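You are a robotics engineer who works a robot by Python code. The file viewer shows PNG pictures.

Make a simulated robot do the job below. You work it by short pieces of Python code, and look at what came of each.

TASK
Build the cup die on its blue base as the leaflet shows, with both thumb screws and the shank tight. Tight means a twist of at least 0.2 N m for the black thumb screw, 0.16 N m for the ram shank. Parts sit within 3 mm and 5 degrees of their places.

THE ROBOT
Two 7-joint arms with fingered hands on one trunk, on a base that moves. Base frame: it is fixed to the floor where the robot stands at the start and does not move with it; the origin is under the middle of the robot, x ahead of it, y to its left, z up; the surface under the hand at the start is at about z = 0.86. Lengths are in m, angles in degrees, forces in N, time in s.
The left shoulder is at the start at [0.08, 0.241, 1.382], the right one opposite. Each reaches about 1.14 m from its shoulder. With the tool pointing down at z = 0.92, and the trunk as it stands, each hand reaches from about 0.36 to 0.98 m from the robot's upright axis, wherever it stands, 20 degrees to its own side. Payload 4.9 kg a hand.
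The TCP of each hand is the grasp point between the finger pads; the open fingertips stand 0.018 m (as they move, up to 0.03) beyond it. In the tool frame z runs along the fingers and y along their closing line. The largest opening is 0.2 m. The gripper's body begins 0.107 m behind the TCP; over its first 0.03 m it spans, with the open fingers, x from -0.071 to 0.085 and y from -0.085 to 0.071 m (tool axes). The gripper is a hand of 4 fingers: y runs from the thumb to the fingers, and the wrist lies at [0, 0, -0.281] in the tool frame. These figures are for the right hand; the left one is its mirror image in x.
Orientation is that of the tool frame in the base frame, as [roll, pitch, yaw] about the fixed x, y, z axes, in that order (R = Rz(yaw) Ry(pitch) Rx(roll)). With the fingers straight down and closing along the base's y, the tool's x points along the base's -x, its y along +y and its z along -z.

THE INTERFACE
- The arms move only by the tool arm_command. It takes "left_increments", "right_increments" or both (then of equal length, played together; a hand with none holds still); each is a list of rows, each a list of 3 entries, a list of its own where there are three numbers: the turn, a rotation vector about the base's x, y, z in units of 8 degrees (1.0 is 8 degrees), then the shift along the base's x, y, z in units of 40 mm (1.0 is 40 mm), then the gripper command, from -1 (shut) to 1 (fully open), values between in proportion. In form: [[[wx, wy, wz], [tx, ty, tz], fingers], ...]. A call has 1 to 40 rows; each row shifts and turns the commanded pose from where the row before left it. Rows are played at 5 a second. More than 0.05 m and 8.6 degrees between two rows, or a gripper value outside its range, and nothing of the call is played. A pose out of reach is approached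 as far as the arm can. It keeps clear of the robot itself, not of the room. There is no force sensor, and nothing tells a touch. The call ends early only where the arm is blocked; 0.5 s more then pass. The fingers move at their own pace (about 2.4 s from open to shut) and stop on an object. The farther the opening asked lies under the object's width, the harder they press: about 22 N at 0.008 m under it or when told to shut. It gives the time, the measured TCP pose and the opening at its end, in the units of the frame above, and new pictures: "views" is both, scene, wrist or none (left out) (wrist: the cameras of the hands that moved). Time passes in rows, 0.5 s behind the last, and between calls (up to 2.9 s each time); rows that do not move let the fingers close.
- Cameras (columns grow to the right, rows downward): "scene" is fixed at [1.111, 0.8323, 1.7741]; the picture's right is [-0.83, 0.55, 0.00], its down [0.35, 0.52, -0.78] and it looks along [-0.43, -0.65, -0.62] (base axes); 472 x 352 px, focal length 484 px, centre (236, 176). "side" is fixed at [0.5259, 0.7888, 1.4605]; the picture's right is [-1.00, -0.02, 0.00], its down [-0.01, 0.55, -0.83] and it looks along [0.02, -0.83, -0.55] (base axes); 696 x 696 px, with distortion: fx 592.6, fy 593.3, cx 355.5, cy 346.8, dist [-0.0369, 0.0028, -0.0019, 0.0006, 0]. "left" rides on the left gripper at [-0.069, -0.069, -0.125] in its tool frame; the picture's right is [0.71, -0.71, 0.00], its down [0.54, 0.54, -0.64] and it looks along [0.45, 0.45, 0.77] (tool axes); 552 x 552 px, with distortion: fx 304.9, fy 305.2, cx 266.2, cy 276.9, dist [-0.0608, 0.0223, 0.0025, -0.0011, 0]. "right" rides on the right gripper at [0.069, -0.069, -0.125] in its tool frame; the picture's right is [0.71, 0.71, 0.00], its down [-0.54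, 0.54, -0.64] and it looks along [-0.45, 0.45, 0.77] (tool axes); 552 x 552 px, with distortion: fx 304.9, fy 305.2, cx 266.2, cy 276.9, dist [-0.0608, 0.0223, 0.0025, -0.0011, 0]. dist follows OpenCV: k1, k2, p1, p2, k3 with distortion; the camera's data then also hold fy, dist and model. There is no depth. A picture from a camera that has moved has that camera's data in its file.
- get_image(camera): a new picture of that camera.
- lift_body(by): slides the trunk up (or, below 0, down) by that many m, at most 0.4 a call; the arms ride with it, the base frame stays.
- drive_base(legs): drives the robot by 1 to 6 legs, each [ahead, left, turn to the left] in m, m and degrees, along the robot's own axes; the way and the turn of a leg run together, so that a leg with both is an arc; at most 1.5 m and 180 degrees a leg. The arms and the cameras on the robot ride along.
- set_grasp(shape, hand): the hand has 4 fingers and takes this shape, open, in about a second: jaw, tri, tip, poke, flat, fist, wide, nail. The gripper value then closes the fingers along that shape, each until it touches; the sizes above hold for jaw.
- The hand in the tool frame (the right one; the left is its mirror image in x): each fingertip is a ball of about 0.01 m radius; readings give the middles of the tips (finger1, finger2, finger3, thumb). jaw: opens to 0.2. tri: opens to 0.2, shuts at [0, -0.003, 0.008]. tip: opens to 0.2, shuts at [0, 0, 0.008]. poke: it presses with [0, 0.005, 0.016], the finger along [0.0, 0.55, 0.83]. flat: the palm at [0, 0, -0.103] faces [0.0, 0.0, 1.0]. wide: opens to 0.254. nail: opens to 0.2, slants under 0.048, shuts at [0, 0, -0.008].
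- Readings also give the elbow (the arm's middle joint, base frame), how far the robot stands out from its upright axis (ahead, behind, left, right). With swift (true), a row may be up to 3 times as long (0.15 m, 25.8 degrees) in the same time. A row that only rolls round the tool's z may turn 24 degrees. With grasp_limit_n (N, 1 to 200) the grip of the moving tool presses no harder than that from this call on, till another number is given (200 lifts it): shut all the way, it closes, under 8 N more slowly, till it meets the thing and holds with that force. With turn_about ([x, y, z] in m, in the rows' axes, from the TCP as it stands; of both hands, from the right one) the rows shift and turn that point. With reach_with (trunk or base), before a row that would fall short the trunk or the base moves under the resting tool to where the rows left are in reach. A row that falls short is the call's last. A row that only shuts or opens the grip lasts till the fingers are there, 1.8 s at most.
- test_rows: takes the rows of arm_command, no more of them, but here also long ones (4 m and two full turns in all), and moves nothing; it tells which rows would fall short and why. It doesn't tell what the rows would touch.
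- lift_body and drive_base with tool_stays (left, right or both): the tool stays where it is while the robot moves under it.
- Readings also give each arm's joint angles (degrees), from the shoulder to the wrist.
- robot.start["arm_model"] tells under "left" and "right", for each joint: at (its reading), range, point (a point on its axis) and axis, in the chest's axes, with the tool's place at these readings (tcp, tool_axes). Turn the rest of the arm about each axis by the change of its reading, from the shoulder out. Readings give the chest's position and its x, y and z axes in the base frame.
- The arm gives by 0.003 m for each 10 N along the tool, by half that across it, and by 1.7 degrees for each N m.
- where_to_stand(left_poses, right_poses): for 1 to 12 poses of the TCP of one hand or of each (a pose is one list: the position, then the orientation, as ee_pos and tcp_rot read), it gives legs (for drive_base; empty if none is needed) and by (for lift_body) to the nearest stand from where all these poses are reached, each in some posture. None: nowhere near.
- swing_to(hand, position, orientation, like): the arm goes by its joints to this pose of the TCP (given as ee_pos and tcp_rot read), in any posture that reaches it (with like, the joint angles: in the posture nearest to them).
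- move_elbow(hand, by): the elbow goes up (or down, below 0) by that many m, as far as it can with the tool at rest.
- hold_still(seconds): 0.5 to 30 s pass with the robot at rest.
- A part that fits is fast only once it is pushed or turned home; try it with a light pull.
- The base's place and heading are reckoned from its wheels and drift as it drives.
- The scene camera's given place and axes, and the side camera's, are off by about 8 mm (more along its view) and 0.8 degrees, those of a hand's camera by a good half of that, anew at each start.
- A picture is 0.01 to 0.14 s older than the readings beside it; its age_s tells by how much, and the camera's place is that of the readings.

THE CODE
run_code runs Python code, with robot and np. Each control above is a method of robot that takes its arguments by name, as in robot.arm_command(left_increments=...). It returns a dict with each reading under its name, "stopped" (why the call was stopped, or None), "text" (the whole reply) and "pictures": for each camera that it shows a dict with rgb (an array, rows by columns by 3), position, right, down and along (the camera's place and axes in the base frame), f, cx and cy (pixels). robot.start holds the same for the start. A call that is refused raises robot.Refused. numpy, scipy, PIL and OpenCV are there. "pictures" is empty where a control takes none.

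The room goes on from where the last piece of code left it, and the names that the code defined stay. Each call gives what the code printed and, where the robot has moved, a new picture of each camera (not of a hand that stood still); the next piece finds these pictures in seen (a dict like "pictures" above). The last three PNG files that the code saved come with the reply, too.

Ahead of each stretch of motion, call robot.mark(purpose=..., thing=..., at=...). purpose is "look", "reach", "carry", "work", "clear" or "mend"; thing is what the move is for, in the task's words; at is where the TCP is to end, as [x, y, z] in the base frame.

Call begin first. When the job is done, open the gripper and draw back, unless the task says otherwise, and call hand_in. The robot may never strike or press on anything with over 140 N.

Request:
begin()

```text
The code runs in /workdir/runs/start0.
time: 0.0
left_ee_pos: [0.6201, 0.2757, 1.1071]
left_tcp_rot: [180.0, -0.1, 180.0]
left_opening: 0.2
left_shape: jaw
left_fingertips: [[-0.1097, -0.0002, 0.0075], [-0.0001, 0.1102, 0.0076], [0.1098, -0.0007, 0.0082], [0.0002, -0.1106, 0.0082]]
left_joint angles: [53.9, 67.3, -71.3, 114.7, 75.2, -115.4, 143.6]
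left_elbow: [0.3591, 0.5557, 1.2233]
right_ee_pos: [0.6093, -0.2104, 1.1599]
right_tcp_rot: [-180.0, -0.2, -180.0]
right_opening: 0.2
right_shape: jaw
right_fingertips: [[0.1093, -0.0001, 0.0086], [0.0005, 0.109, 0.0081], [-0.1093, 0.0007, 0.0086], [-0.0001, -0.1101, 0.0081]]
right_joint angles: [47.0, 73.6, -69.3, 116.0, 83.1, -115.3, -25.6]
right_elbow: [0.4, -0.5314, 1.2698]
trunk travel left (down, up): [-0.4, 0.44]
robot x, y, heading: [-0.0038, 0.0032, 0.2]
stands out: [0.74, 0.3, 0.648, 0.62]
chest position: [0.0064, 0.0003, 1.3824]
chest axes: [[1.0, 0.0, -0.0046], [0.0, 1.0, -0.0002], [0.0046, 0.0002, 1.0]]
at 0 s; pictures: scene, right, left, side
```

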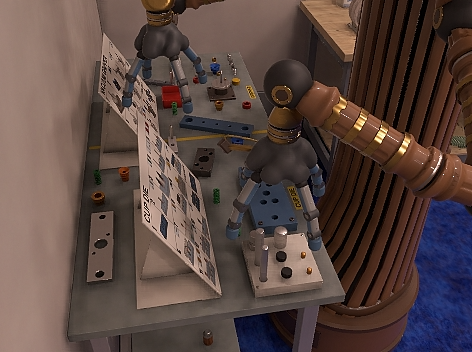

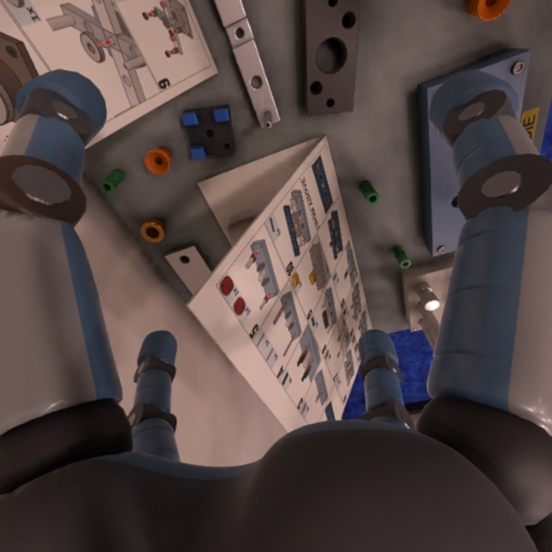

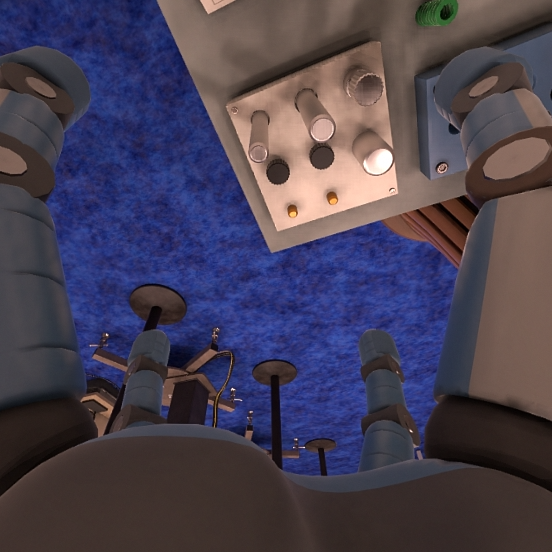

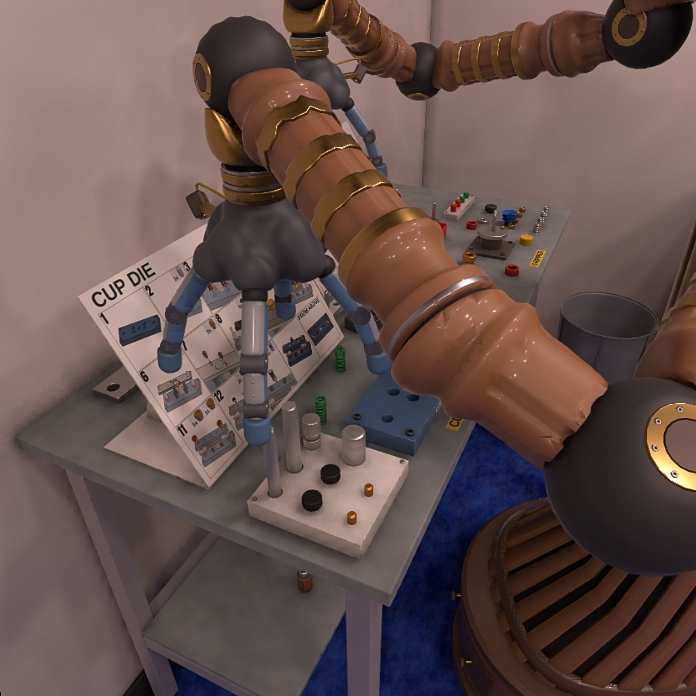

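```python
import numpy as np, cv2, json
from PIL import Image
print(robot.start.keys())
P=robot.start['pictures']
for k,v in P.items():
    print(k,{a:(b if a!='rgb' else b.shape) for a,b in v.items()})
print(robot.start['arm_model'])
def crop(img,box,s,name):
    im=Image.fromarray(img).crop(box); im=im.resize((int(im.width*s),int(im.height*s)),Image.LANCZOS); im.save(name)
crop(P['side']['rgb'],(70,220,370,500),4,'a.png')
crop(P['scene']['rgb'],(60,20,360,330),4,'b.png')
crop(P['right']['rgb'],(150,0,450,440),3,'c.png')
```

```text
dict_keys(['stopped', 'text', 'time', 'left_ee_pos', 'left_tcp_rot', 'left_opening', 'left_shape', 'left_fingertips', 'left_joint angles', 'left_elbow', 'right_ee_pos', 'right_tcp_rot', 'right_opening', 'right_shape', 'right_fingertips', 'right_joint angles', 'right_elbow', 'trunk travel left (down, up)', 'robot x, y, heading', 'stands out', 'chest position', 'chest axes', 'pictures', 'arm_model'])
scene {'position': array([1.111 , 0.8323, 1.7741]), 'right': array([-0.8322,  0.5545,  0.    ]), 'down': array([ 0.3464,  0.5199, -0.7808]), 'along': array([-0.4329, -0.6498, -0.6248]), 'f': 483.6, 'cx': 236.0, 'cy': 176.0, 'age_s': 0.117, 'rgb': (352, 472, 3)}
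right {'position': array([ 0.5396, -0.2792,  1.2833]), 'right': array([-0.7073,  0.7069,  0.0014]), 'down': array([0.5425, 0.5417, 0.6421]), 'along': array([ 0.4531,  0.4549, -0.7666]), 'f': 304.9, 'cx': 266.2, 'cy': 276.9, 'fy': 305.2, 'dist': array([-0.0608,  0.0223,  0.0025, -0.0011,  0.    ]), 'model': 'radial', 'age_s': 0.115, 'rgb': (552, 552, 3)}
left {'position': array([0.6885, 0.2063, 1.2315]), 'right': array([-7.079e-01, -7.063e-01,  2.000e-04]), 'down': array([-0.5404,  0.5418,  0.6439]), 'along': array([-0.4548,  0.4557, -0.7652]), 'f': 304.9, 'cx': 266.2, 'cy': 276.9, 'fy': 305.2, 'dist': array([-0.0608,  0.0223,  0.0025, -0.0011,  0.    ]), 'model': 'radial', 'age_s': 0.111, 'rgb': (552, 552, 3)}
side {'position': array([0.5259, 0.7888, 1.4605]), 'right': array([-0.9998, -0.0186,  0.    ]), 'down': array([-0.0103,  0.5535, -0.8328]), 'along': array([ 0.0155, -0.8326, -0.5536]), 'f': 592.6, 'cx': 355.5, 'cy': 346.8, 'fy': 593.3, 'dist': array([-0.0369,  0.0028, -0.0019,  0.0006,  0.    ]), 'model': 'radial', 'age_s': 0.106, 'rgb': (696, 696, 3)}
{'left': {'at': [53.91, 67.26, -71.27, 114.7, 75.22, -115.39, 143.58], 'range': [[-107.0, 107.0], [-66.0, 124.0], [-147.0, 147.0], [2.0, 147.0], [-164.0, 164.0], [-115.0, 115.0], [-172.0, 172.0]], 'point': [[0.0731, 0.2407, 0.1108], [0.0736, 0.2407, 0.0005], [0.1467, 0.3407, -0.051], [0.352, 0.5551, -0.1587], [0.4574, 0.4791, -0.1108], [0.6069, 0.275, 0.0107], [0.6075, 0.275, -0.0592]], 'axis': [[-0.0046, -0.0002, 1.0], [0.8081, -0.5891, 0.0036], [-0.5451, -0.7453, 0.3838], [0.0479, -0.4848, -0.8733], [-0.5327, 0.7272, -0.4329], [-0.8048, -0.5936, -0.0069], [-0.0083, -0.0003, 1.0]], 'slides': [False, False, False, False, False, False, False], 'tcp': [0.6092, 0.2751, -0.27], 'tool_axes': [[-1.0, 0.0001, -0.0083], [0.0001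, 1.0, 0.0003], [0.0083, 0.0003, -1.0]]}, 'right': {'at': [46.98, 73.61, -69.26, 115.95, 83.12, -115.34, -25.64], 'range': [[-107.0, 107.0], [-66.0, 124.0], [-147.0, 147.0], [2.0, 147.0], [-164.0, 164.0], [-115.0, 115.0], [-172.0, 172.0]], 'point': [[0.0731, -0.2412, 0.1108], [0.0736, -0.2412, 0.0005], [0.1616, -0.3353, -0.037], [0.398, -0.5314, -0.1102], [0.4872, -0.4396, -0.0574], [0.596, -0.2109, 0.0635], [0.5965, -0.2109, -0.0065]], 'axis': [[0.0046, 0.0002, -1.0], [-0.7311, -0.6823, -0.0035], [0.6559, -0.7013, -0.2792], [-0.083, -0.4346, 0.8968], [0.3876, 0.815, 0.4309], [0.9015, -0.4326, 0.0073], [0.008, -0.0004, -1.0]], 'slides': [False, False, False, False, False, False, False], 'tcp': [0.5982, -0.211, -0.2172], 'tool_axes': [[-1.0, -0.0001, -0.008], [-0.0001, 1.0, -0.0004], [0.008, -0.0004, -1.0]]}}
at 0 s; pictures: a.png, b.png, c.png
```

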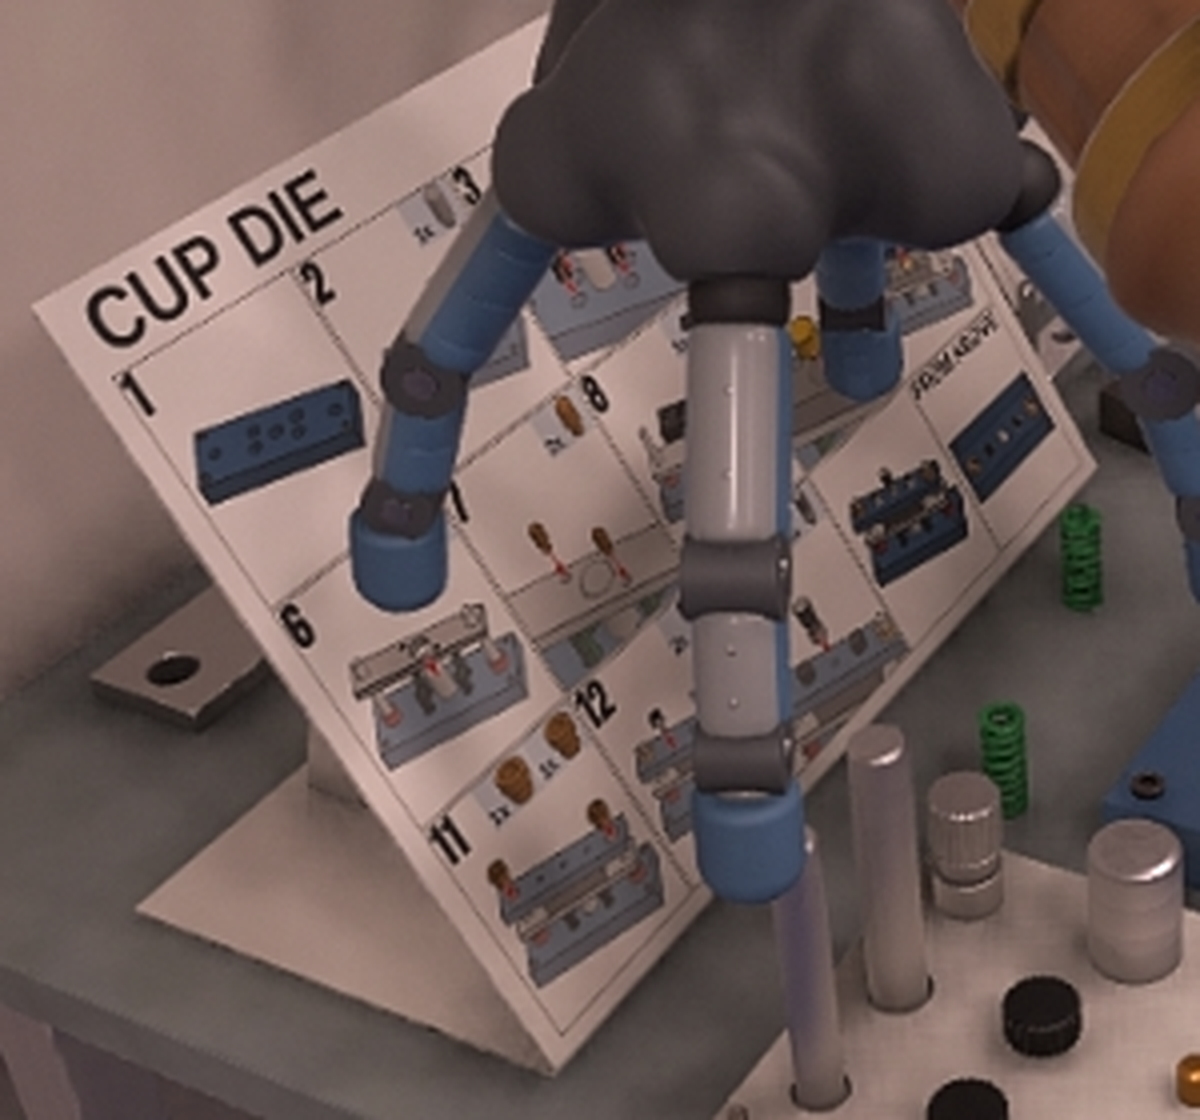

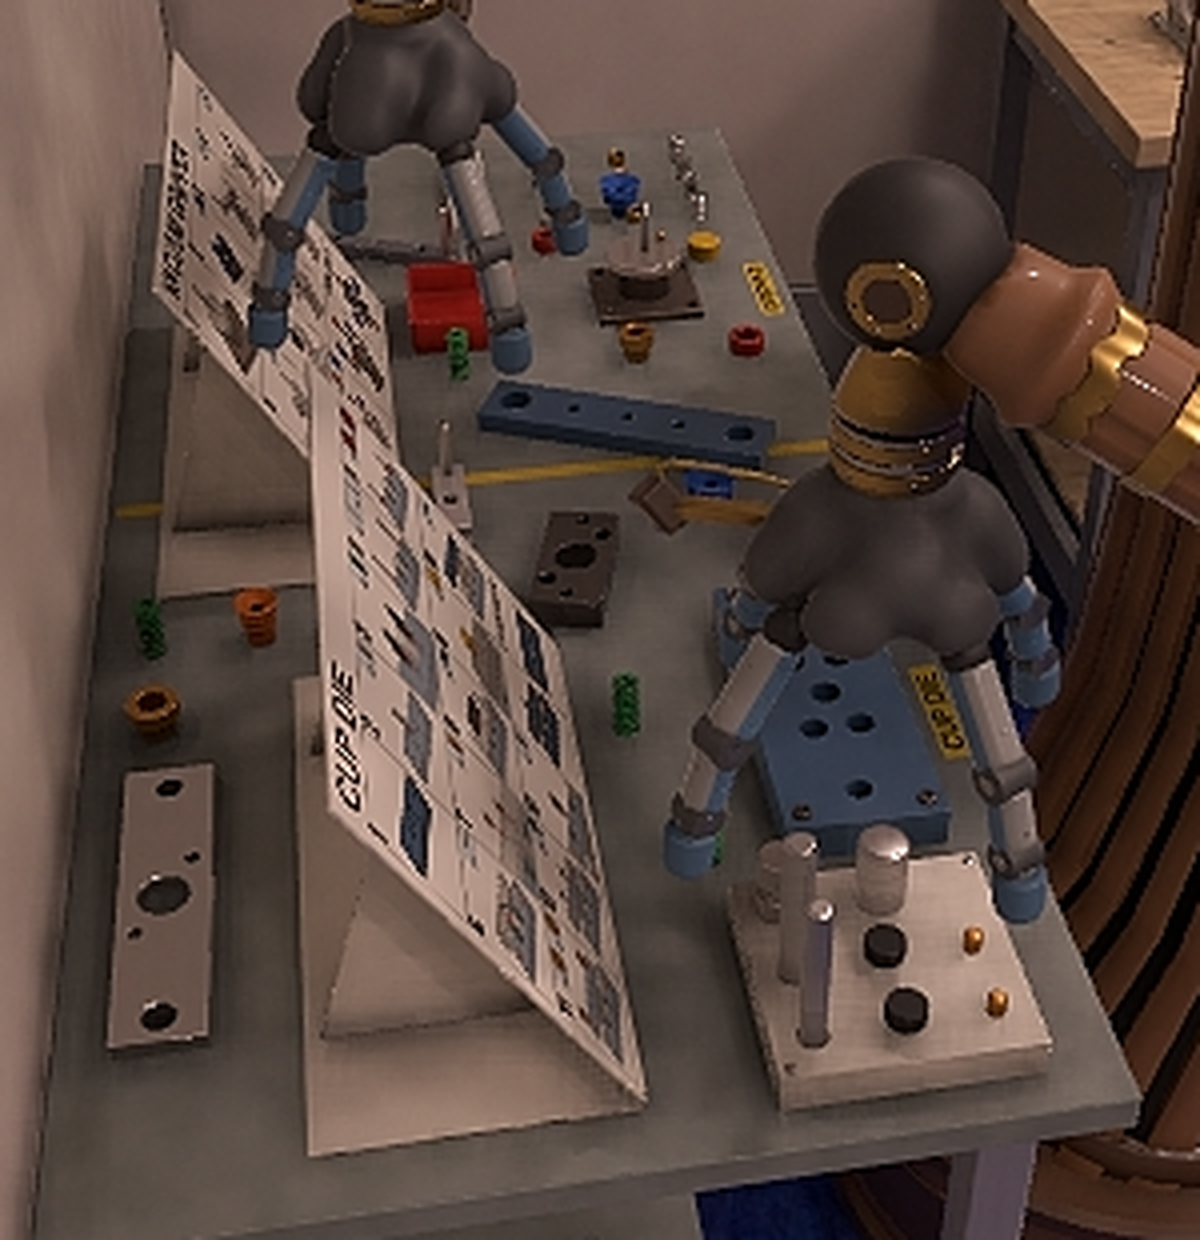

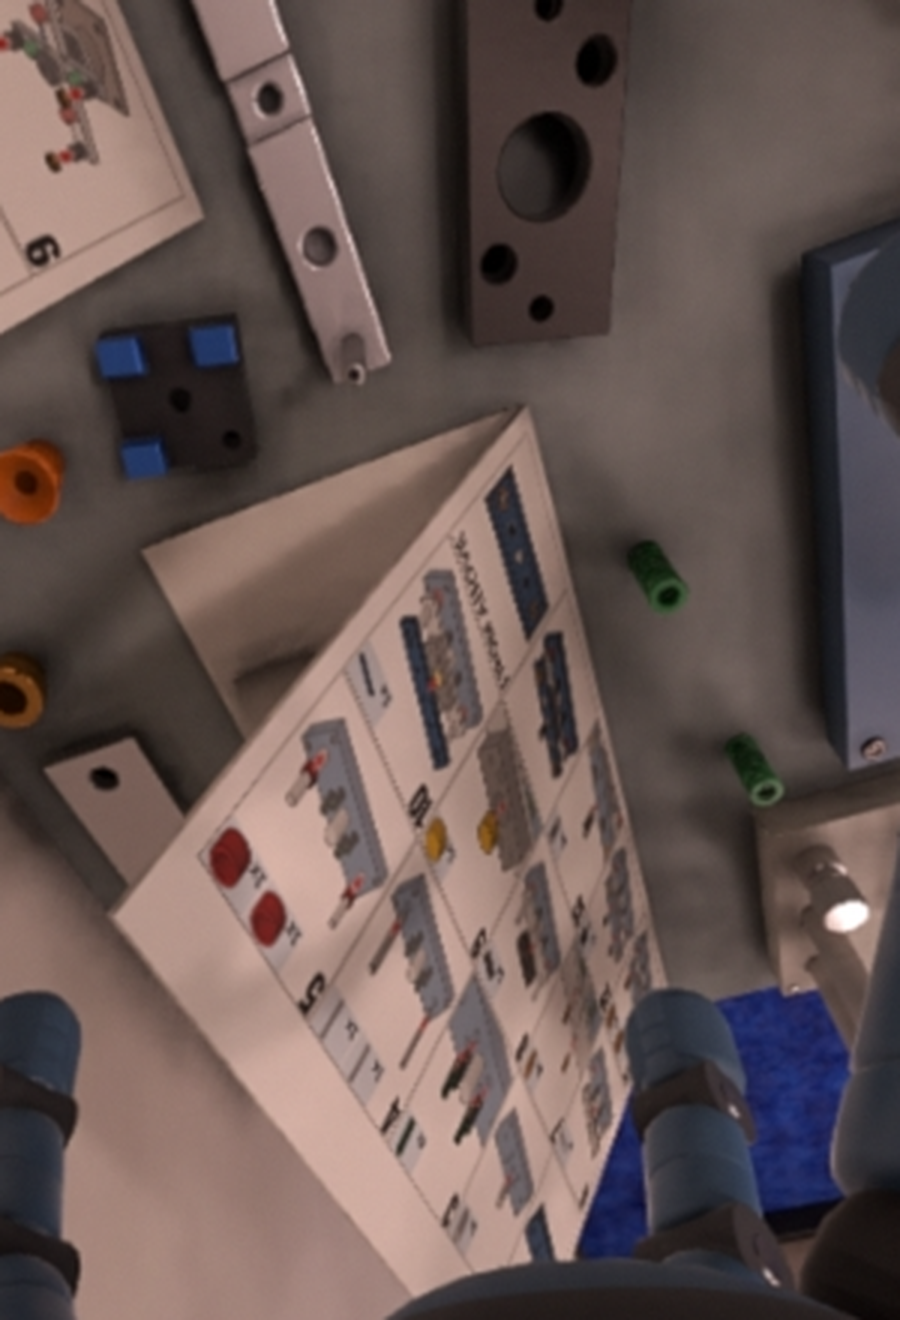

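```python
from scipy.spatial.transform import Rotation as Rot
from scipy.optimize import least_squares
np.set_printoptions(precision=4,suppress=True,linewidth=160)
def KD(c):
    K=np.array([[c['f'],0,c['cx']],[0,c.get('fy',c['f']),c['cy']],[0,0,1.]])
    D=np.array(c.get('dist',np.zeros(5)),float)
    return K,D
def RC(c):
    R=np.array([c['right'],c['down'],c['along']],float)
    u,s,vt=np.linalg.svd(R); return u@vt
def proj(c,X):
    X=np.asarray(X,float); sh=X.shape[:-1]; K,D=KD(c)
    Y=(X.reshape(-1,3)-c['position'])@RC(c).T
    x=Y[:,0]/Y[:,2]; y=Y[:,1]/Y[:,2]; r2=x*x+y*y
    k=1+D[0]*r2+D[1]*r2**2+D[4]*r2**3
    xd=x*k+2*D[2]*x*y+D[3]*(r2+2*x*x); yd=y*k+D[2]*(r2+2*y*y)+2*D[3]*x*y
    uv=np.stack([K[0,0]*xd+K[0,2],K[1,1]*yd+K[1,2]],-1)
    uv[Y[:,2]<=0]=-1e4
    return uv.reshape(*sh,2)
def ray(c,uv):
    K,D=KD(c)
    p=cv2.undistortPointsIter(np.array([[uv]],float),K,D,None,None,(3,50,1e-9))[0,0]
    d=np.array([p[0],p[1],1])@RC(c); return d/np.linalg.norm(d)
def bp(c,uv,z):
    d=ray(c,uv); return c['position']+d*(z-c['position'][2])/d[2]
def tri(obs):
    A=np.zeros((3,3));b=np.zeros(3)
    for c,uv in obs:
        d=ray(c,uv);M=np.eye(3)-np.outer(d,d);A+=M;b+=M@c['position']
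    X=np.linalg.solve(A,b)
    return X,[np.round(proj(c,X)-uv,1) for c,uv in obs]
def zoom(c,box,s,name,pts=None,step=10,gain=1.0):
    img=c['rgb'] if isinstance(c,dict) else c
    x0,y0,x1,y1=[int(v) for v in box]
    M=np.array([[s,0,-(x0-0.5)*s-0.5],[0,s,-(y0-0.5)*s-0.5]],float)
    out=cv2.warpAffine(img,M,(int((x1-x0)*s),int((y1-y0)*s)),flags=cv2.INTER_CUBIC)
    if gain!=1: out=(255*(out/255.)**(1/gain)).astype(np.uint8)
    out=np.ascontiguousarray(out)
    if step:
        for x in range((x0//step+1)*step,x1,step):
            X=int((x-x0+0.5)*s); cv2.line(out,(X,0),(X,8),(255,255,0),1); cv2.putText(out,str(x),(X-12,20),0,0.38,(255,255,0),1)
        for y in range((y0//step+1)*step,y1,step):
            Y=int((y-y0+0.5)*s); cv2.line(out,(0,Y),(8,Y),(255,255,0),1); cv2.putText(out,str(y),(10,Y+4),0,0.38,(255,255,0),1)
    if pts is not None:
        for p in pts:
            cv2.circle(out,(int(round((p[0]-x0+0.5)*s-0.5)),int(round((p[1]-y0+0.5)*s-0.5))),1,(0,255,0),-1)
    if name: Image.fromarray(out).save(name)
    return out
def warp(c,O,U,V,w,h,gain=1.0):
    g=np.mgrid[0:h,0:w].astype(float)
    X=np.array(O)+g[1][...,None]*np.array(U)+g[0][...,None]*np.array(V)
    uv=proj(c,X).astype(np.float32)
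    out=cv2.remap(c['rgb'],uv[...,0],uv[...,1],cv2.INTER_CUBIC)
    if gain!=1: out=(255*(out/255.)**(1/gain)).astype(np.uint8)
    return out
def top(c,z,x0,x1,y0,y1,res,name=None,grid=0.05,gain=1.2):
    # picture up = +x, left = +y
    w=int((y1-y0)/res);h=int((x1-x0)/res)
    out=np.ascontiguousarray(warp(c,[x1,y1,z],[0,-res,0],[-res,0,0],w,h,gain))
    if grid:
        for x in np.arange(np.ceil(x0/grid)*grid,x1,grid):
            Y=int((x1-x)/res); cv2.line(out,(0,Y),(10,Y),(255,255,0),1); cv2.putText(out,'%.3f'%x,(12,Y+4),0,0.38,(255,255,0),1)
            for y in np.arange(np.ceil(y0/grid)*grid,y1,grid):
                X=int((y1-y)/res); cv2.drawMarker(out,(X,Y),(255,255,0),0,5,1)
        for y in np.arange(np.ceil(y0/grid)*grid,y1,grid):
            X=int((y1-y)/res); cv2.line(out,(X,0),(X,10),(255,255,0),1); cv2.putText(out,'%.3f'%y,(X-15,22),0,0.38,(255,255,0),1)
    if name: Image.fromarray(out).save(name)
    return out
S0=P
sc,sd,L,Rr=P['scene'],P['side'],P['left'],P['right']
print('leaflet TL',tri([(sc,(142,221)),(sd,(78.5,296))]))
print('leaflet BL',tri([(sc,(221.5,295)),(sd,(208,488))]))
print('leaflet BR',tri([(sc,(199,181)),(sd,(344,336)),(Rr,(325.5,135.5))]))
print('leaflet TR',tri([(sc,(138,108)),(Rr,(187.5,305))]))
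print('foot',tri([(sc,(137,308)),(sd,(104,447))]))
print('table corner',tri([(sc,(345,294)),(sd,(389,597)),(L,(271,251))]))
top(sc,0.86,0.25,1.05,-0.9,0.45,0.001,'a.png')
top(sd,0.86,0.25,1.05,-0.9,0.45,0.001,'b.png')
top(Rr,0.86,0.25,1.05,-0.9,0.45,0.001,'c.png')
```

```text
leaflet TL (array([0.8822, 0.1537, 1.1081]), [array([-0. , -0.5]), array([-0.3,  0.8])])
leaflet BL (array([0.7424, 0.2173, 0.8413]), [array([-0. , -0.1]), array([-0. ,  0.1])])
leaflet BR (array([ 0.5701, -0.1519,  0.861 ]), [array([ 5. , -0.4]), array([-2.7, -0.9]), array([-8. ,  0.7])])
leaflet TR (array([ 0.7095, -0.21  ,  1.1222]), [array([4.3, 1.9]), array([-14.8,   6.3])])
foot (array([0.9224, 0.1352, 0.836 ]), [array([-0.1, -0.5]), array([-0.3,  0.7])])
table corner (array([0.4985, 0.3863, 0.853 ]), [array([ 3.3, -0.3]), array([-2.9, -1.9]), array([ 0.1, -3.1])])
at 0 s; pictures: a.png, b.png, c.png
```

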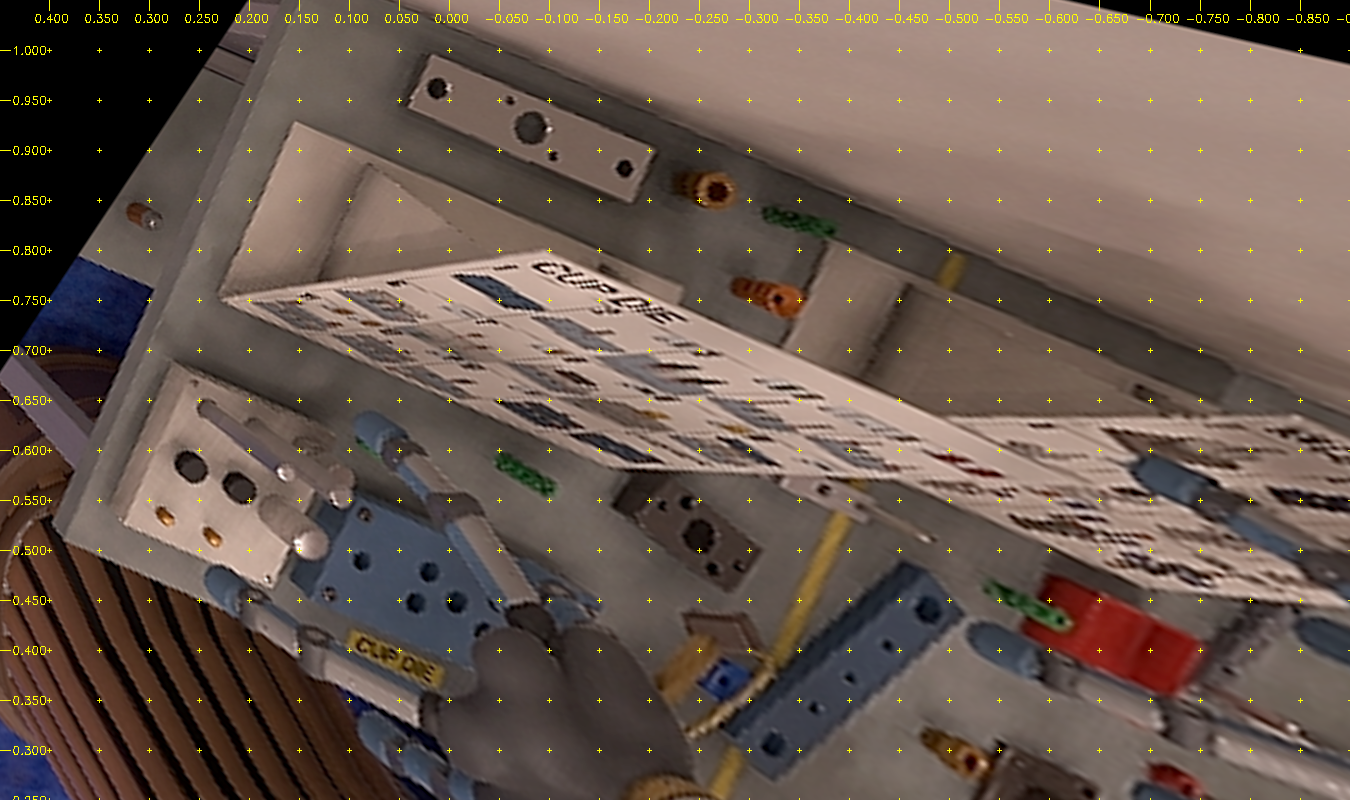

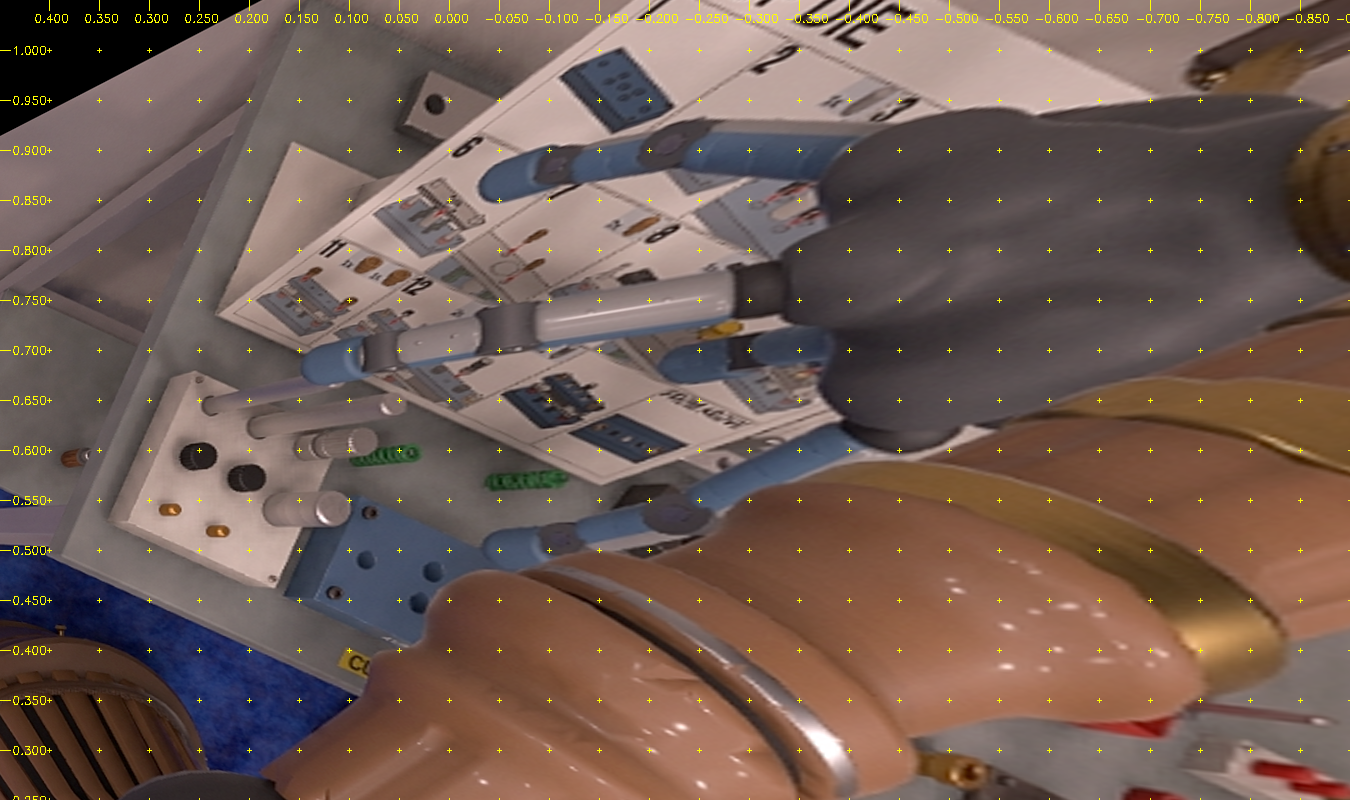

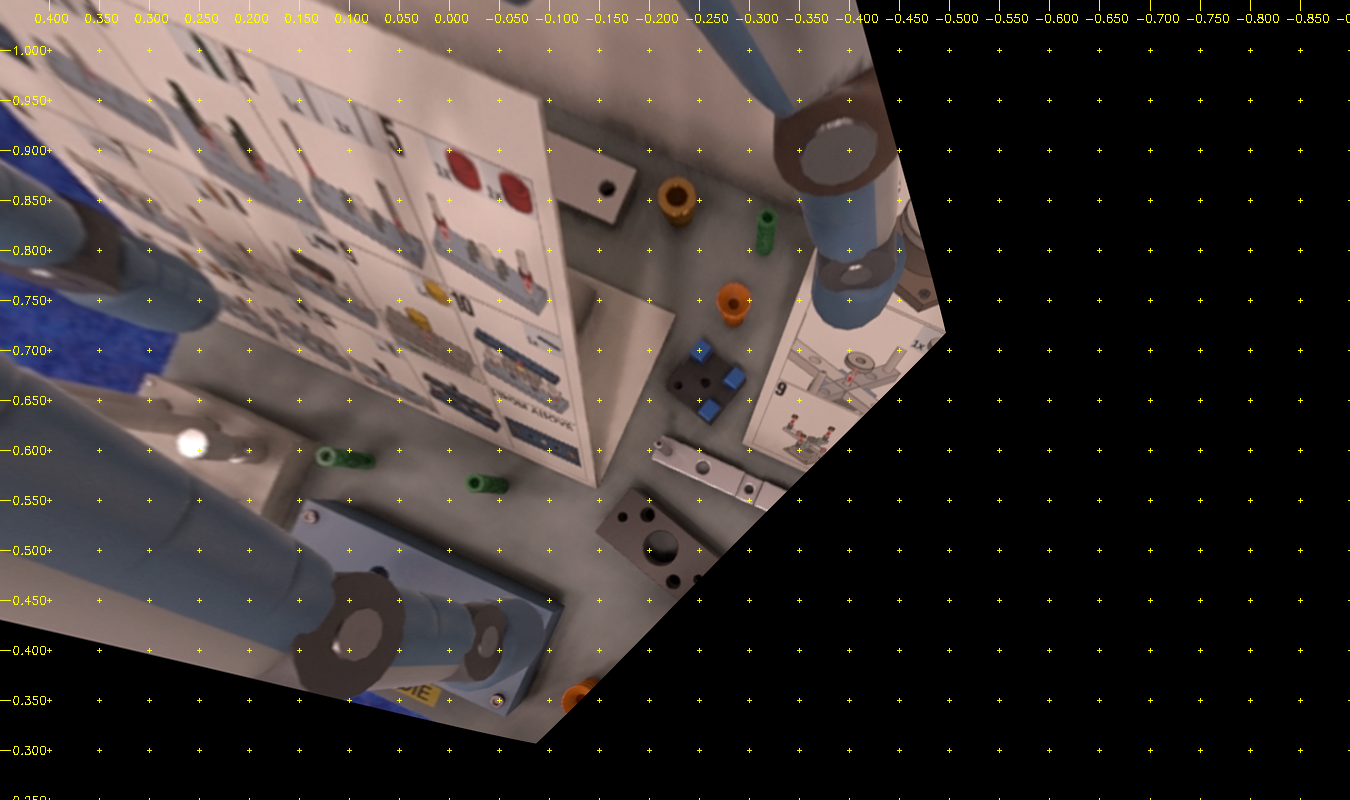

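```python
R0=np.array([[-1.,0,0],[0,1,0],[0,0,-1]])
def Rz(d): return Rot.from_euler('z',d,degrees=True).as_matrix()
def Rax(ax,d): ax=np.array(ax,float); return Rot.from_rotvec(ax/np.linalg.norm(ax)*np.radians(d)).as_matrix()
def rpy2R(r): return Rot.from_euler('xyz',r,degrees=True).as_matrix()
def R2rpy(R): return Rot.from_matrix(R).as_euler('xyz',degrees=True)
TH=-24.5
A=np.array([np.cos(np.radians(TH)),np.sin(np.radians(TH)),0]); Lf=np.array([-A[1],A[0],0]); Z=np.array([0,0,1.])
last=robot.start
def pose(h,r=None):
    r=r or last
    return np.array(r[h+'_ee_pos']),rpy2R(r[h+'_tcp_rot'])
# camera in the tool frame
CT={}
for h in ('left','right'):
    p,R=pose(h); c=S0[h]
    CT[h]=(R.T@(c['position']-p), RC(c)@R)
    print(h,CT[h])
def camat(h,p,R):
    c=dict(S0[h]); t,M=CT[h]; c['position']=np.array(p)+R@t; W=M@R.T; c['right'],c['down'],c['along']=W; return c
LBL=np.array([0.737,0.222,0.858]); LBR=np.array([0.567,-0.150,0.858]); LTL=np.array([0.876,0.160,1.120]); LTR=LBR+LTL-LBL
n=np.cross(LBR-LBL,LTL-LBL); n/=np.linalg.norm(n); print(n)
cen=(LBL+LTR)/2
for tilt in (20,30,40):
  for d in (0.14,0.17,0.2):
   for up in (0.0,0.04):
    R=Rax(Lf,-tilt)@Rz(TH-135)@R0
    p=cen+n*d+up*(LTL-LBL)/0.3
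    c=camat('left',p,R)
    print(tilt,d,up,p,np.round(proj(c,np.array([LBL,LBR,LTL,LTR]))).astype(int).tolist())
```

```text
left (array([-0.0682, -0.0694, -0.1245]), array([[ 0.7079, -0.7063,  0.0011],
       [ 0.5415,  0.5418, -0.6429],
       [ 0.4535,  0.4557,  0.766 ]]))
right (array([ 0.0701, -0.0688, -0.1232]), array([[ 0.7073,  0.7069,  0.0011],
       [-0.5403,  0.5417, -0.644 ],
       [-0.4558,  0.4549,  0.765 ]]))
[-0.7865  0.3594  0.5023]
20 0.14 0.0 [0.6114 0.0553 1.0593] [[467, 122], [62, 122], [469, 422], [63, 422]]
20 0.14 0.04 [0.6299 0.0471 1.0943] [[466, 83], [63, 83], [469, 382], [62, 382]]
20 0.17 0.0 [0.5878 0.0661 1.0744] [[449, 135], [80, 135], [451, 409], [81, 409]]
20 0.17 0.04 [0.6063 0.0578 1.1093] [[448, 100], [81, 99], [451, 373], [80, 373]]
20 0.2 0.0 [0.5642 0.0769 1.0895] [[435, 147], [95, 146], [436, 398], [96, 398]]
20 0.2 0.04 [0.5827 0.0686 1.1244] [[434, 114], [96, 114], [437, 365], [95, 365]]
30 0.14 0.0 [0.6114 0.0553 1.0593] [[486, 83], [42, 83], [455, 387], [77, 387]]
30 0.14 0.04 [0.6299 0.0471 1.0943] [[491, 35], [37, 34], [459, 352], [73, 352]]
30 0.17 0.0 [0.5878 0.0661 1.0744] [[465, 96], [64, 96], [439, 374], [93, 374]]
30 0.17 0.04 [0.6063 0.0578 1.1093] [[469, 53], [60, 53], [443, 341], [89, 341]]
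30 0.2 0.0 [0.5642 0.0769 1.0895] [[448, 107], [81, 107], [427, 362], [106, 362]]
30 0.2 0.04 [0.5827 0.0686 1.1244] [[451, 68], [78, 68], [430, 332], [102, 332]]
40 0.14 0.0 [0.6114 0.0553 1.0593] [[515, 38], [13, 37], [445, 355], [87, 355]]
40 0.14 0.04 [0.6299 0.0471 1.0943] [[531, -28], [-5, -29], [452, 323], [79, 323]]
40 0.17 0.0 [0.5878 0.0661 1.0744] [[489, 51], [40, 51], [432, 340], [100, 341]]
40 0.17 0.04 [0.6063 0.0578 1.1093] [[501, -5], [27, -6], [438, 311], [94, 311]]
40 0.2 0.0 [0.5642 0.0769 1.0895] [[468, 62], [61, 62], [420, 328], [112, 328]]
40 0.2 0.04 [0.5827 0.0686 1.1244] [[477, 13], [51, 12], [426, 300], [106, 300]]
at 0 s; pictures: none, as the robot has not moved
```

```python
cmd={h:list(pose(h))+[1.0] for h in ('left','right')}
LOG=[]
def seg(p0,R0_,g0,p1,R1,g1,v,w,n=None,ease=(False,False)):
    rv=Rot.from_matrix(R1@R0_.T).as_rotvec(); ang=np.degrees(np.linalg.norm(rv)); d=np.linalg.norm(p1-p0)
    if n is None: n=max(1,int(np.ceil(max(d/v,ang/w)-1e-6)))
    wts=[1.0]*n
    if n>=2:
        if ease[0]: wts=[0.5]+wts
        if ease[1]: wts=wts+[0.55,0.25]
    s=np.cumsum(wts)/np.sum(wts)
    return [(p0+(p1-p0)*t,Rot.from_rotvec(rv*t).as_matrix()@R0_,g0+(g1-g0)*t) for t in s]
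def path(h,wps,v=0.04,w=8.0,start=None):
    p,R,g=start or cmd[h]; out=[]
    for i,wp in enumerate(wps):
        p1=np.array(wp.get('p',p),float)+np.array(wp.get('d',[0,0,0]),float); R1=wp.get('R',R); g1=wp.get('g',g)
        if 'hold' in wp: s=[(p,R,g1)]*wp['hold']
        else: s=seg(p,R,g1 if wp.get('gnow') else g,p1,R1,g1,wp.get('v',v),wp.get('w',w),wp.get('n'),(i==0 and wp.get('ease',True),i==len(wps)-1 and wp.get('ease',True)))
        out+=s; p,R,g=s[-1]
    return out
def torows(h,ps,start=None):
    p,R,g=start or cmd[h]; rows=[]
    for p1,R1,g1 in ps:
        rv=np.degrees(Rot.from_matrix(R1@R.T).as_rotvec())/8
        rows.append([rv.tolist(),((p1-p)/0.04).tolist(),float(np.clip(g1,-1,1))]); p,R=p1,R1
    return rows
def show(r,hs=('left','right')):
    print('t',r['time'],'stopped',r['stopped'])
    for h in hs:
        p,R=pose(h,r)
        print(h,'pos',p,'err mm',np.round((p-cmd[h][0])*1000,1),'rot err',np.round(np.degrees(Rot.from_matrix(R@cmd[h][1].T).as_rotvec()),1),'open',r[h+'_opening'],'q',r[h+'_joint angles'])
def play(left=None,right=None,quiet=False,**kw):
    global last
    ps={k:list(v) for k,v in (('left',left),('right',right)) if v}
    N=max(len(v) for v in ps.values())
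    for k in ps: ps[k]+= [ps[k][-1]]*(N-len(ps[k]))
    for i in range(0,N,40):
        args={k+'_increments':torows(k,v[i:i+40]) for k,v in ps.items()}
        r=robot.arm_command(**args,**kw); last=r; LOG.append(r)
        for k,v in ps.items(): cmd[k]=list(v[i:i+40][-1])
        if r['stopped']:
            print('STOPPED',r['text']); break
    if not quiet: show(r,ps.keys())
    return r
def test(left=None,right=None):
    args={k+'_increments':torows(k,v) for k,v in (('left',left),('right',right)) if v}
    r=robot.test_rows(**args); print(r['text']); return r
def snap(cam,n=1):
    cs=[robot.get_image(camera=cam)['pictures'][cam] for i in range(n)]
    c=dict(cs[-1]); c['rgb']=np.mean([x['rgb'] for x in cs],0).round().astype(np.uint8); return c
R=Rax(Lf,-30)@Rz(TH-135)@R0
ps=path('left',[dict(p=[0.606,0.062,1.109],R=R)])
print(len(ps)); t=test(left=ps)
```

```text
24
every row is in reach
left fingertips at the last pose, as now bent (base frame): [[0.515, 0.017, 1.064], [0.638, -0.039, 1.141], [0.702, 0.102, 1.141], [0.579, 0.158, 1.063]]
at 0 s; pictures: scene, side
```

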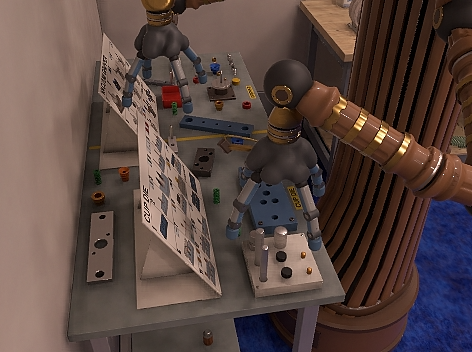

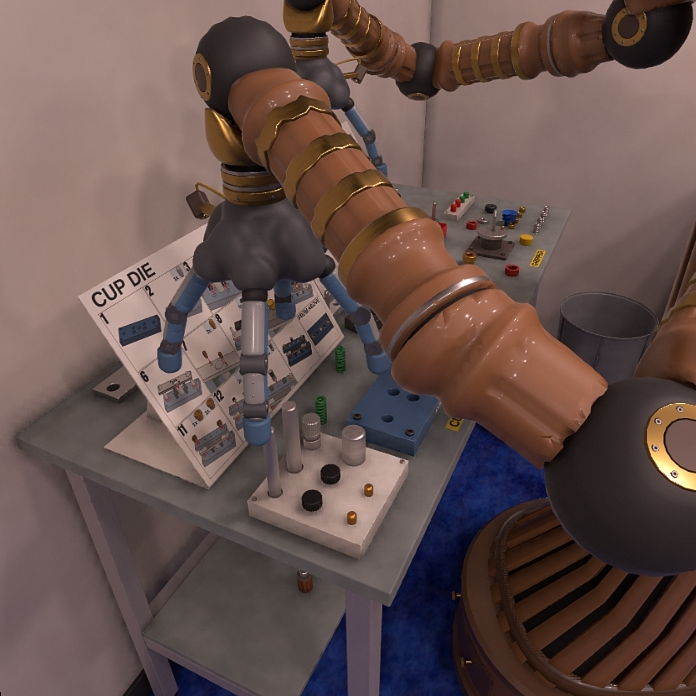

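```python
V0={k:snap(k,6) for k in ('scene','side','left','right')}
print([ (k,float(np.std(V0[k]['rgb'].astype(float)-S0[k]['rgb']))) for k in V0])
robot.mark(purpose='look',thing='leaflet',at=[0.606,0.062,1.109])
r=play(left=ps)
V1={k:snap(k,8) for k in ('scene','side','left')}
c=V1['left']
U=(LBR-LBL); Vv=(LBL-LTL)
w,h=1500,1100
Image.fromarray(warp(c,LTL-0.03*U-0.03*Vv,U*1.06/w,Vv*1.06/h,w,h,1.3)).save('a.png')
```

```text
[('scene', 0.879210272091803), ('side', 0.9425995778644227), ('left', 1.2346022575342137), ('right', 0.9653123035855476)]
t 6.0 stopped None
left pos [0.6047 0.0598 1.1089] err mm [-1.3 -2.2 -0.1] rot err [-0.2  0.1 -0.1] open 0.2 q [45.2, 93.9, -96.7, 134.3, 59.6, -70.7, 26.4]
at 6 s; pictures: scene, left, side, a.png
```

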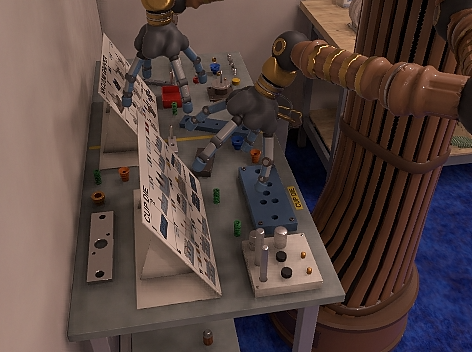

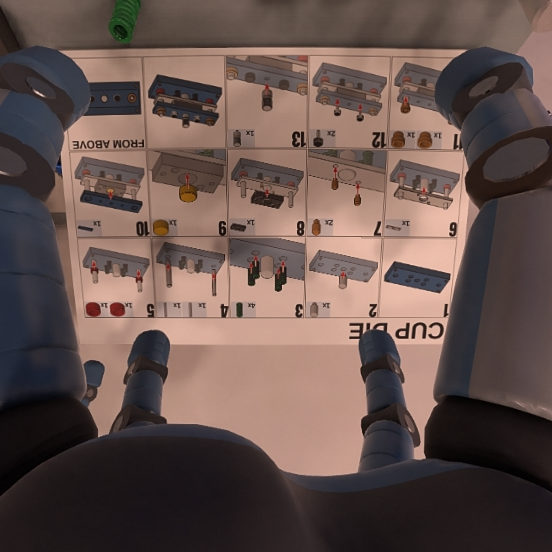

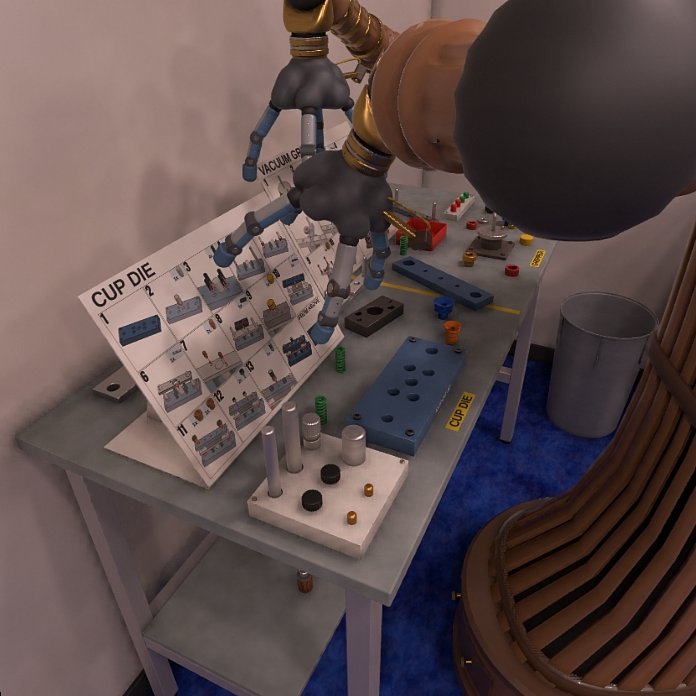

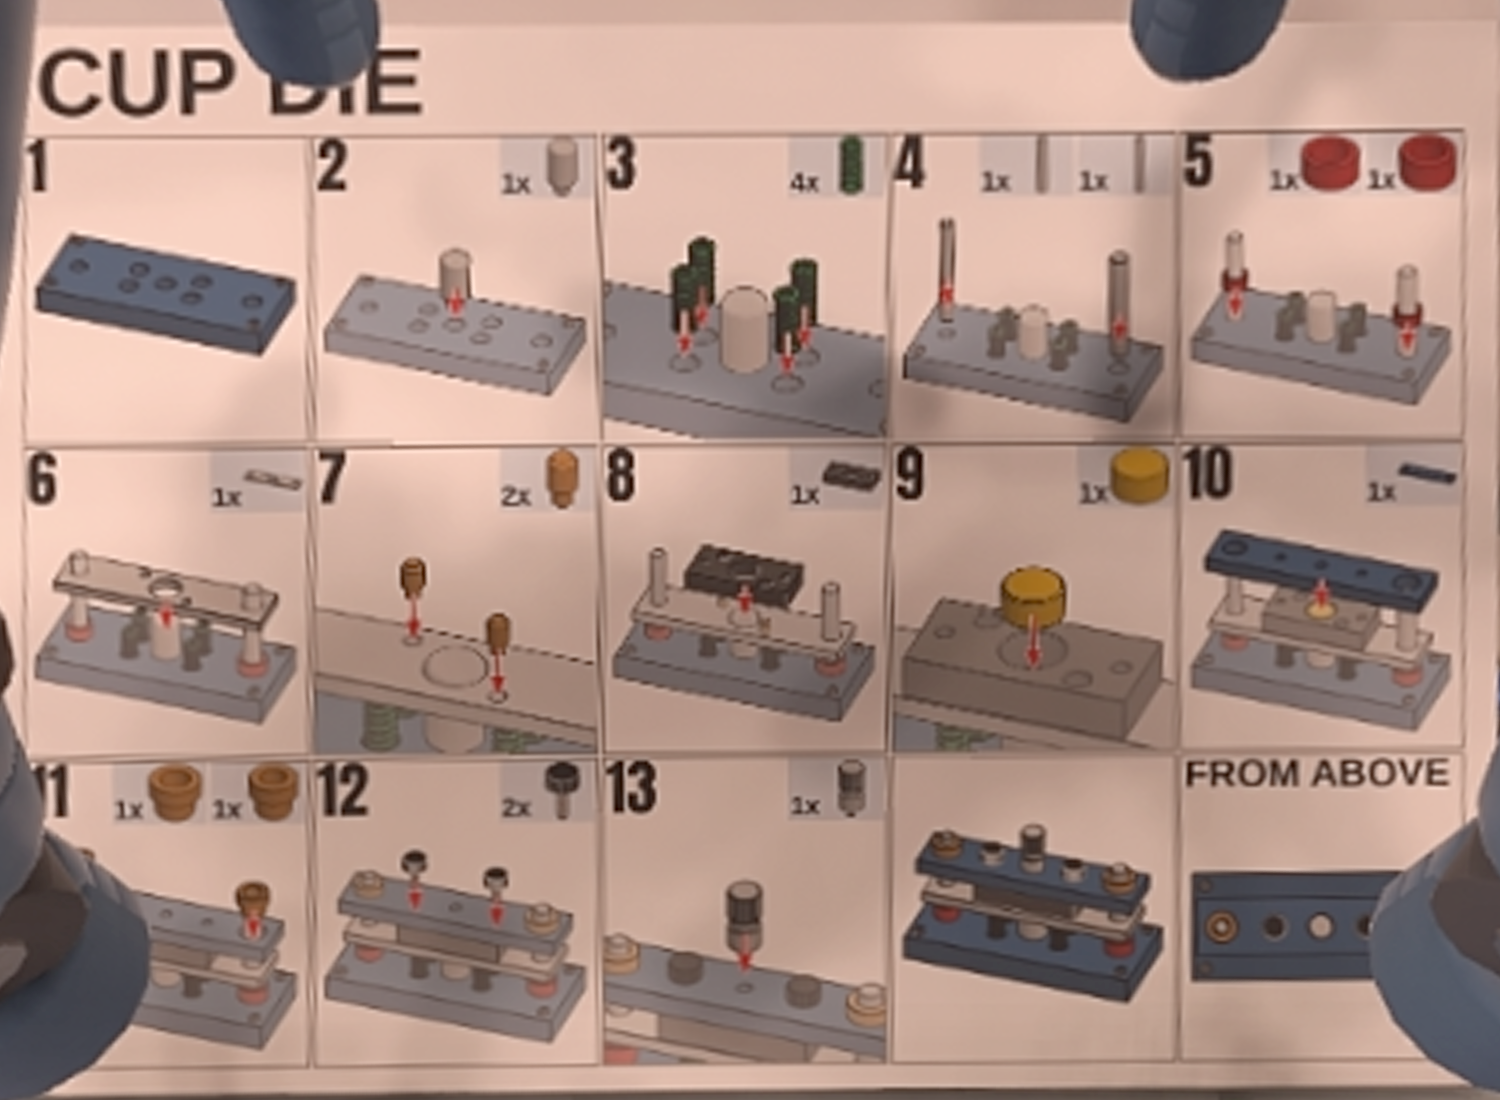

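```python
zoom(V1['side'],(340,170,580,370),6,'a.png',gain=1.3,step=20)
zoom(V1['scene'],(140,40,290,190),8,'b.png',gain=1.3)
zoom(V1['side'],(230,320,490,570),5,'c.png',gain=1.3,step=20)
```

```text
at 6 s; pictures: a.png, b.png, c.png
```

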